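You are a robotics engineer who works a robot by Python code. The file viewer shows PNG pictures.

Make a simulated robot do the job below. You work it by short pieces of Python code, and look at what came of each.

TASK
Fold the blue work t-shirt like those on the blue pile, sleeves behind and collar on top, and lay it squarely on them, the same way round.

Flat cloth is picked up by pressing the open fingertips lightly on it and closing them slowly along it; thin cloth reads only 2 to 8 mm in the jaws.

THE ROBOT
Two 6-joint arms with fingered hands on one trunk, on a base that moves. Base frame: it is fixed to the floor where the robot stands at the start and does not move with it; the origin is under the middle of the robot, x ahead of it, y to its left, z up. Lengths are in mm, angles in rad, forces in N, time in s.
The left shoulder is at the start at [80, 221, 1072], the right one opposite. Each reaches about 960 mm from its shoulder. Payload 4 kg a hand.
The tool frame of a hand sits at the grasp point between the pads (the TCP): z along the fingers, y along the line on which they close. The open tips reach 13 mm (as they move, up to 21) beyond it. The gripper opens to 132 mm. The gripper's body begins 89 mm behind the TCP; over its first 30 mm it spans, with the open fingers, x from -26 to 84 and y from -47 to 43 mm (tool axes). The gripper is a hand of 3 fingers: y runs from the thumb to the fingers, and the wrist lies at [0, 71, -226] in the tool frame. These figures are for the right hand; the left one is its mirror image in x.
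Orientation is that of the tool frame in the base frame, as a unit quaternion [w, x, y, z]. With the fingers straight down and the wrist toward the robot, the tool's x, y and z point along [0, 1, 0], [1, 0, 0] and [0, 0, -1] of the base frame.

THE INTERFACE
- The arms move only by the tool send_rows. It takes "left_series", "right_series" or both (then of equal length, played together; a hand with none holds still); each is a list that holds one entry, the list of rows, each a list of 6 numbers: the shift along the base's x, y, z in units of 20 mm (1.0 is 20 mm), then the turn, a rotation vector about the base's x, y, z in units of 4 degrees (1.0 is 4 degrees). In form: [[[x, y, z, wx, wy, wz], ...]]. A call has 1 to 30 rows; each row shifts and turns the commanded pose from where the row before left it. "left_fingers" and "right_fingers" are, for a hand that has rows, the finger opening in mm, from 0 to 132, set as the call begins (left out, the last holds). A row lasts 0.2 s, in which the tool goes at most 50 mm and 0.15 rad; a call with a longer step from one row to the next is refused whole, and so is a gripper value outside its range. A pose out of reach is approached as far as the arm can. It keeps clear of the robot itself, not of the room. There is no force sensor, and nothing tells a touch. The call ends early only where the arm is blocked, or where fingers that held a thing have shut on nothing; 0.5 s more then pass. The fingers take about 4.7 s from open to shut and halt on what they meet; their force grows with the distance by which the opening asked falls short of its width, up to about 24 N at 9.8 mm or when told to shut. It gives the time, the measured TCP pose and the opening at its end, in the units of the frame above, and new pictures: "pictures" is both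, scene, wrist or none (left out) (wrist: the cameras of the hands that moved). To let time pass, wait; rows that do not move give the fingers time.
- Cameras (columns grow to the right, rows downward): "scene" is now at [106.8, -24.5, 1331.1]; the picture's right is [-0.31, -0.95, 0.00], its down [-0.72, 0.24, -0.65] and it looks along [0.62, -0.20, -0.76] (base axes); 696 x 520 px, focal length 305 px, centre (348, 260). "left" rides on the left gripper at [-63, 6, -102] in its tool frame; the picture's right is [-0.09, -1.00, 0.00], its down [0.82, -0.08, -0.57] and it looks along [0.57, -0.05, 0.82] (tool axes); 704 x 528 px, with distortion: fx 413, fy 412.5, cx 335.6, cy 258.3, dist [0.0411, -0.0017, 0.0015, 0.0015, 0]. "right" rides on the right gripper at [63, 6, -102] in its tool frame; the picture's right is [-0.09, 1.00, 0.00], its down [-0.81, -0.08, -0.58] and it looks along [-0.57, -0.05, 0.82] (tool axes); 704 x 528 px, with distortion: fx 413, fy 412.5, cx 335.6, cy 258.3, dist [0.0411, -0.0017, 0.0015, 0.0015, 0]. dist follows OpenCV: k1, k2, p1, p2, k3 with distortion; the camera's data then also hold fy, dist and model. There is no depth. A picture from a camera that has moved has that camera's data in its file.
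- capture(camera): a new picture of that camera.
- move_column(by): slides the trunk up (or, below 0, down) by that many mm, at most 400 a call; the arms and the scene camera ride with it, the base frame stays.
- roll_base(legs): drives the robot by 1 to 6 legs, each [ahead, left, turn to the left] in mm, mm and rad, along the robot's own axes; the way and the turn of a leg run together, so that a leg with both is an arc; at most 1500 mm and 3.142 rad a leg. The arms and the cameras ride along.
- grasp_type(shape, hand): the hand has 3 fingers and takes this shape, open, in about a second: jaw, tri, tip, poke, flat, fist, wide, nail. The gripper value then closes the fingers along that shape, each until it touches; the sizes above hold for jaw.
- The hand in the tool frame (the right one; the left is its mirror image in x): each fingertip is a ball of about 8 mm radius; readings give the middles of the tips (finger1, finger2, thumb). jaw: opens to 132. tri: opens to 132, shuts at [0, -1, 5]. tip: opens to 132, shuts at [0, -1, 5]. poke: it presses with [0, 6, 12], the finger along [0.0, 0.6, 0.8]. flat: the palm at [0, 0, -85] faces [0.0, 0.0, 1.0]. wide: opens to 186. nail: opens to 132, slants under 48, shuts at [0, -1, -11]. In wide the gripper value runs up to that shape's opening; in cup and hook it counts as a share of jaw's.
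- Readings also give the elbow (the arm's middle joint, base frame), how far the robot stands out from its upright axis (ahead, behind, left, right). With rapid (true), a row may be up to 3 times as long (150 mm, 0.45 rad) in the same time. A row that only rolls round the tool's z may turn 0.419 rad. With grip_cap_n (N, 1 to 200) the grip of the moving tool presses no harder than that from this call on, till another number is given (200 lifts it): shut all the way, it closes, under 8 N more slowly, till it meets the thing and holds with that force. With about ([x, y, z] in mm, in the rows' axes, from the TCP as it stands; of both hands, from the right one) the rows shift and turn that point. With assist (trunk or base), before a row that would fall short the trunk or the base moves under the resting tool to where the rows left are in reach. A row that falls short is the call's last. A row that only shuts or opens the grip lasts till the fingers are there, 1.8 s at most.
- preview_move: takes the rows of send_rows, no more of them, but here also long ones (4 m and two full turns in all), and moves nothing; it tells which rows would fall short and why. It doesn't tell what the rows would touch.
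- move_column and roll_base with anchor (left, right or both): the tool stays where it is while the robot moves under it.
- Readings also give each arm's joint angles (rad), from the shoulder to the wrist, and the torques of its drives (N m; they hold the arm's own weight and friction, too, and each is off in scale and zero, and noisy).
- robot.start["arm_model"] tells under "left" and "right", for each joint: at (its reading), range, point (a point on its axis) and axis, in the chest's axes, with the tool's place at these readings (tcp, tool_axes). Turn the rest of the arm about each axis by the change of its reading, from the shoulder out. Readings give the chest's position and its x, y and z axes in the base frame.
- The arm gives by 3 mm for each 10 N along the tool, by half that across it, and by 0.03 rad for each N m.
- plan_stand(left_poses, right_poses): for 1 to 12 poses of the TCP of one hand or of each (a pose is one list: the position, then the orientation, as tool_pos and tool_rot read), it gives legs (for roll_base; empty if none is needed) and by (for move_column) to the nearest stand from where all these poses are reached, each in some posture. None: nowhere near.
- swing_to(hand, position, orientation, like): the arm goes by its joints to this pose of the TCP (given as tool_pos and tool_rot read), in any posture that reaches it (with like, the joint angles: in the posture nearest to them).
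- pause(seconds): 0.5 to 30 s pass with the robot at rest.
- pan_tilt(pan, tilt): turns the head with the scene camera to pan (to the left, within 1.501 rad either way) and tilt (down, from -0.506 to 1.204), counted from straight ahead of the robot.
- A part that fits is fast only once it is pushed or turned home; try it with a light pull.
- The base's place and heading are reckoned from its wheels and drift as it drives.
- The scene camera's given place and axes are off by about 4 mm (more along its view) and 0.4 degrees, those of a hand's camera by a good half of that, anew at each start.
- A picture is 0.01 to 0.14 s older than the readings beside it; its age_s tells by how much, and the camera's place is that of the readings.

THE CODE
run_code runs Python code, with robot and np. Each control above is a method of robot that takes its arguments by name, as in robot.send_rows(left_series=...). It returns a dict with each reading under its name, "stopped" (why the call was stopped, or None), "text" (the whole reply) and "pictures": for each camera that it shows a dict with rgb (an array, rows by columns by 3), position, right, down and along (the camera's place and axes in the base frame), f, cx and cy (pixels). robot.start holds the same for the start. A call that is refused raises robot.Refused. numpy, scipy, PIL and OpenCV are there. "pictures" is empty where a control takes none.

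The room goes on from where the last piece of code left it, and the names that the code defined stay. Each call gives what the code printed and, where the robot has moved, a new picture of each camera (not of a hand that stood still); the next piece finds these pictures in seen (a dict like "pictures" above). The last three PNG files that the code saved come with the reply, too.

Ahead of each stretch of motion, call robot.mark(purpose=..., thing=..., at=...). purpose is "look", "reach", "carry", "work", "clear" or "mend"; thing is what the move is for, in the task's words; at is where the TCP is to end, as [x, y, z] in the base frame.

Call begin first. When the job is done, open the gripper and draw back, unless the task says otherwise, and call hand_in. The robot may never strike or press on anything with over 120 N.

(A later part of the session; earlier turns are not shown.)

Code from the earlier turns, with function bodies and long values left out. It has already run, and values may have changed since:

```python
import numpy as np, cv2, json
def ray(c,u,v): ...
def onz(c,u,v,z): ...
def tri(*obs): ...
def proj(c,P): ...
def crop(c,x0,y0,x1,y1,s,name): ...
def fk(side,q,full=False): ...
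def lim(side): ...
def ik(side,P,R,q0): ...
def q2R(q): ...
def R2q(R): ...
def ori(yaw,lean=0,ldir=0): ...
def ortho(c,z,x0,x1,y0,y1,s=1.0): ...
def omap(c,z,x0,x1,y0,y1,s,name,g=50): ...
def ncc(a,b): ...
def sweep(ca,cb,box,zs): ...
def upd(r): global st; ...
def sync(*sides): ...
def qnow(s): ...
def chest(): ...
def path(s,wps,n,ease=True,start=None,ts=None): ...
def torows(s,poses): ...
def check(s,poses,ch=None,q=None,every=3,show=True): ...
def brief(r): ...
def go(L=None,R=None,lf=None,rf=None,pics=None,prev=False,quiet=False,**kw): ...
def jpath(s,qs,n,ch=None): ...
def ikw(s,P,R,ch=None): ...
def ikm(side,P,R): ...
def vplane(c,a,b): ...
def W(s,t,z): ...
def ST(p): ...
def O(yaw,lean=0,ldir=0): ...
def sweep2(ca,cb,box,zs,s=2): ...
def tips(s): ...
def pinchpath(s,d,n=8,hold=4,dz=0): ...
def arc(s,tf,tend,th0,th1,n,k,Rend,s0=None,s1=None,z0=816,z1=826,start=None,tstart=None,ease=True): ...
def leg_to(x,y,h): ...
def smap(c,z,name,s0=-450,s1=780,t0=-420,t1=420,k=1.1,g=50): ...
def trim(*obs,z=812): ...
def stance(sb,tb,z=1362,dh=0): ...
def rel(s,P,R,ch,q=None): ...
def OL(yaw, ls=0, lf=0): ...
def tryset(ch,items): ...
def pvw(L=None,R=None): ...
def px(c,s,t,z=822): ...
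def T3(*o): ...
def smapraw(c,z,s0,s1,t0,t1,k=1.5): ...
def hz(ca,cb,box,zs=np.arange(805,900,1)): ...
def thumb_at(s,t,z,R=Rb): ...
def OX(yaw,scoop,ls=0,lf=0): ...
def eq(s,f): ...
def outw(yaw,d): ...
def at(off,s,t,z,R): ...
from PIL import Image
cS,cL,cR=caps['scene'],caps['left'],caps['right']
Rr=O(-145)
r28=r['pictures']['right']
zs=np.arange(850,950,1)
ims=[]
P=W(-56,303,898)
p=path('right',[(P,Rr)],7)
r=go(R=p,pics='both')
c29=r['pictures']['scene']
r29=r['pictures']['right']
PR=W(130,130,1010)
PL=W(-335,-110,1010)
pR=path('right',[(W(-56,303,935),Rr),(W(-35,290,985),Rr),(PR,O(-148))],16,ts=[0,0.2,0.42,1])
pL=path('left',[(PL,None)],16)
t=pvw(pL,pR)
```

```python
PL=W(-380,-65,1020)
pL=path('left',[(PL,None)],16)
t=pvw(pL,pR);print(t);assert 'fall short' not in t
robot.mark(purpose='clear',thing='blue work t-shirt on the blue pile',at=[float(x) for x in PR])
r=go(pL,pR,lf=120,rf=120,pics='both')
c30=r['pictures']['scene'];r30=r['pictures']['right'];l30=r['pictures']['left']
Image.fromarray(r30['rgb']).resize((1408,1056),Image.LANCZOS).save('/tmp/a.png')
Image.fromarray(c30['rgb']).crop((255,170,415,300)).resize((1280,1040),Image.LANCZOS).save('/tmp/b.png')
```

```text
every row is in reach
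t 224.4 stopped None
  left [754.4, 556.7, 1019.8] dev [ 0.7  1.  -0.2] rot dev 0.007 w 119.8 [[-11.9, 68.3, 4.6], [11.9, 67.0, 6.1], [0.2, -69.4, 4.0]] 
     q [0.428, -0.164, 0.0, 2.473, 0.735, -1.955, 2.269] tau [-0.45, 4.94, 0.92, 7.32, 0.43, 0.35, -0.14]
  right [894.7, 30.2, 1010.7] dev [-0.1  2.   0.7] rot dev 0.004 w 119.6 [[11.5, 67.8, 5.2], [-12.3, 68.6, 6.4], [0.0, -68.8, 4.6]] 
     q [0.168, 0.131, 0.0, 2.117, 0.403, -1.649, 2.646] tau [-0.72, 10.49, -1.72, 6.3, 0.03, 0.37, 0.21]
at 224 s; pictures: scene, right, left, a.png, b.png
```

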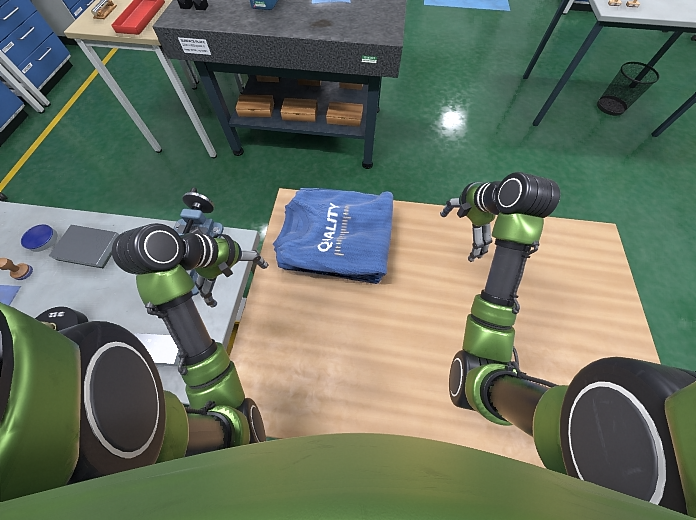

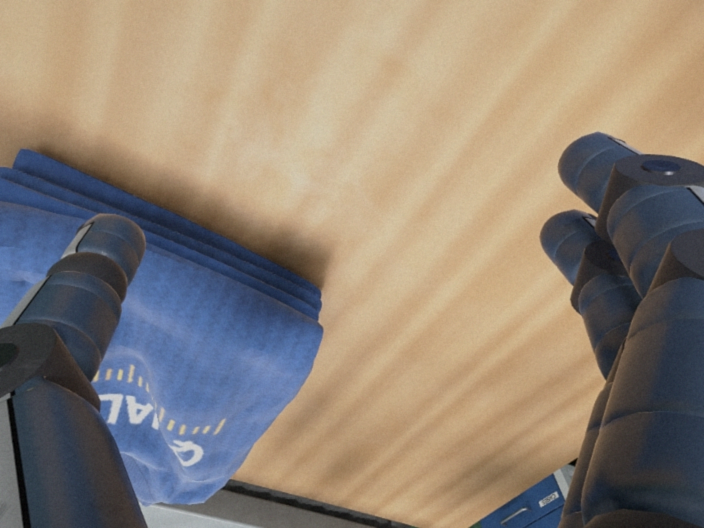

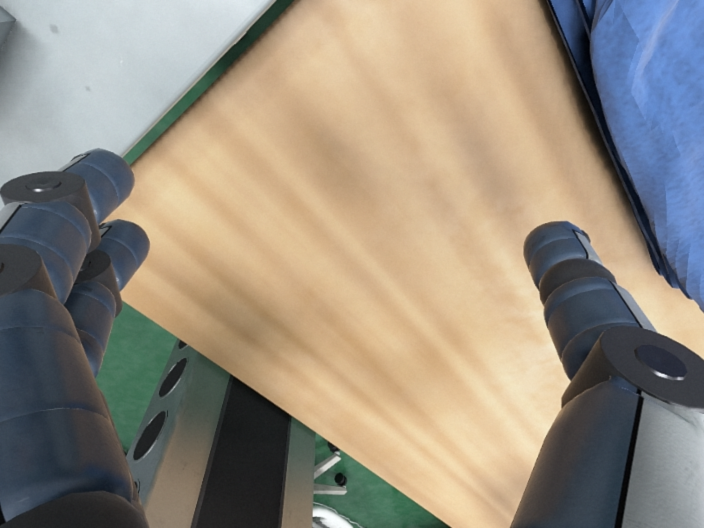

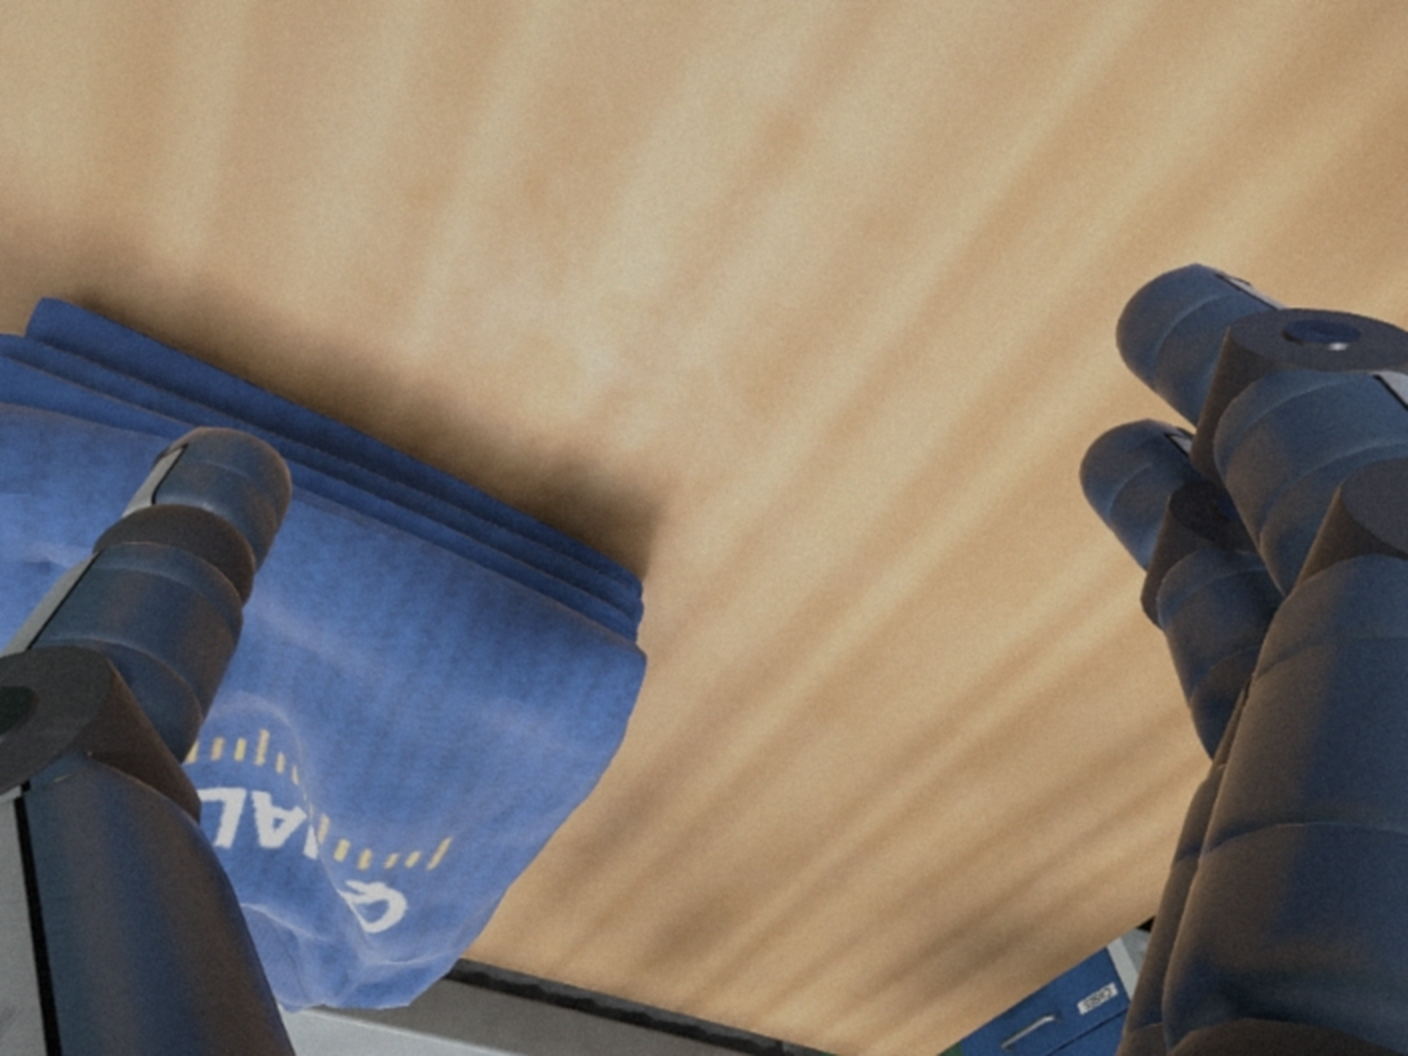

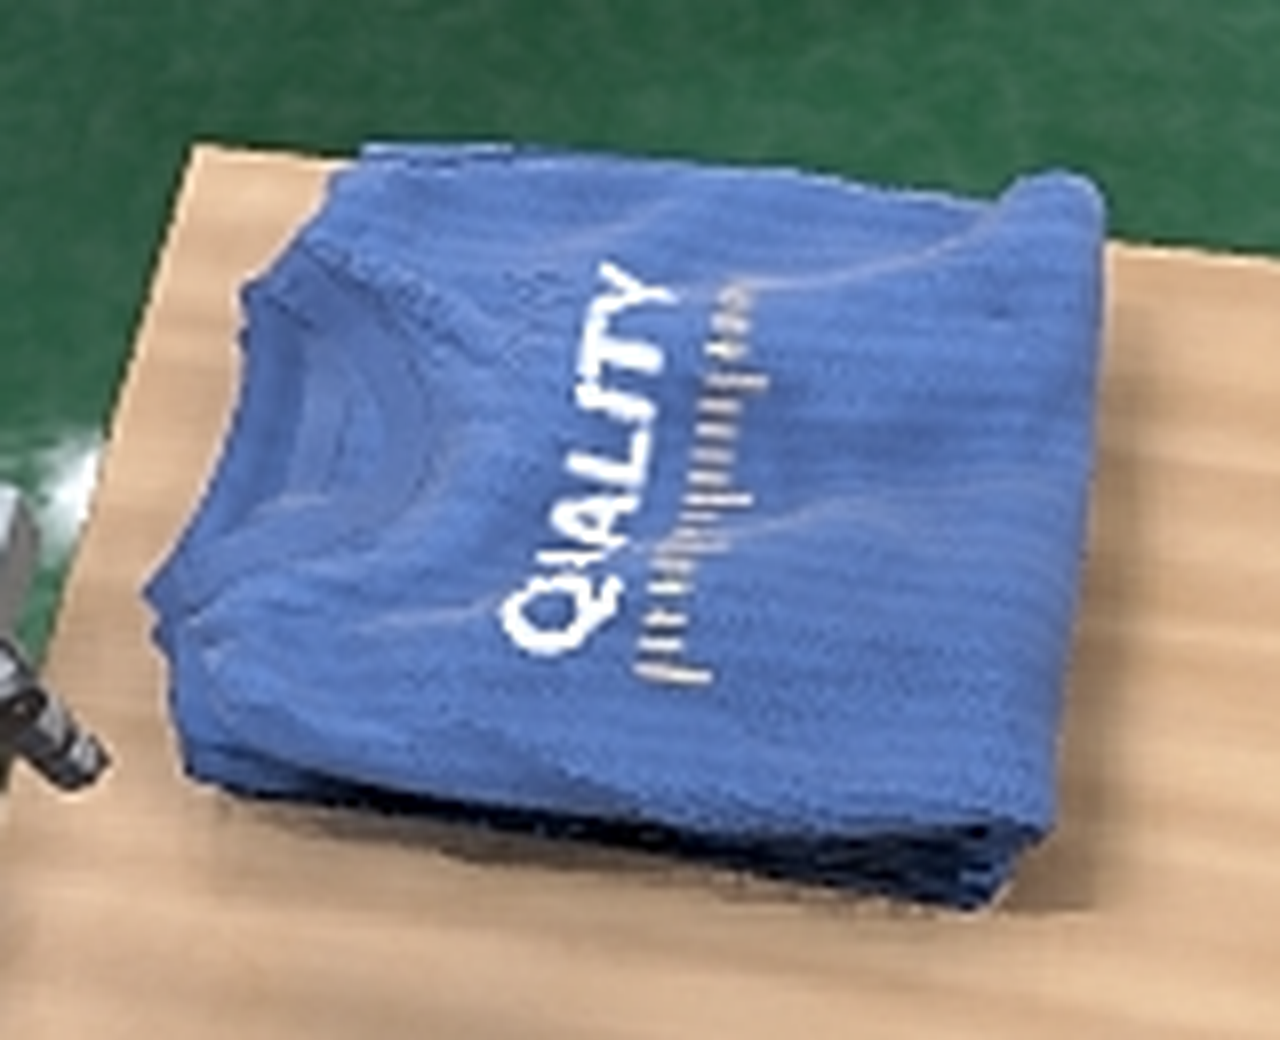

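Request:
hand_in()

```text
Handed in.
```

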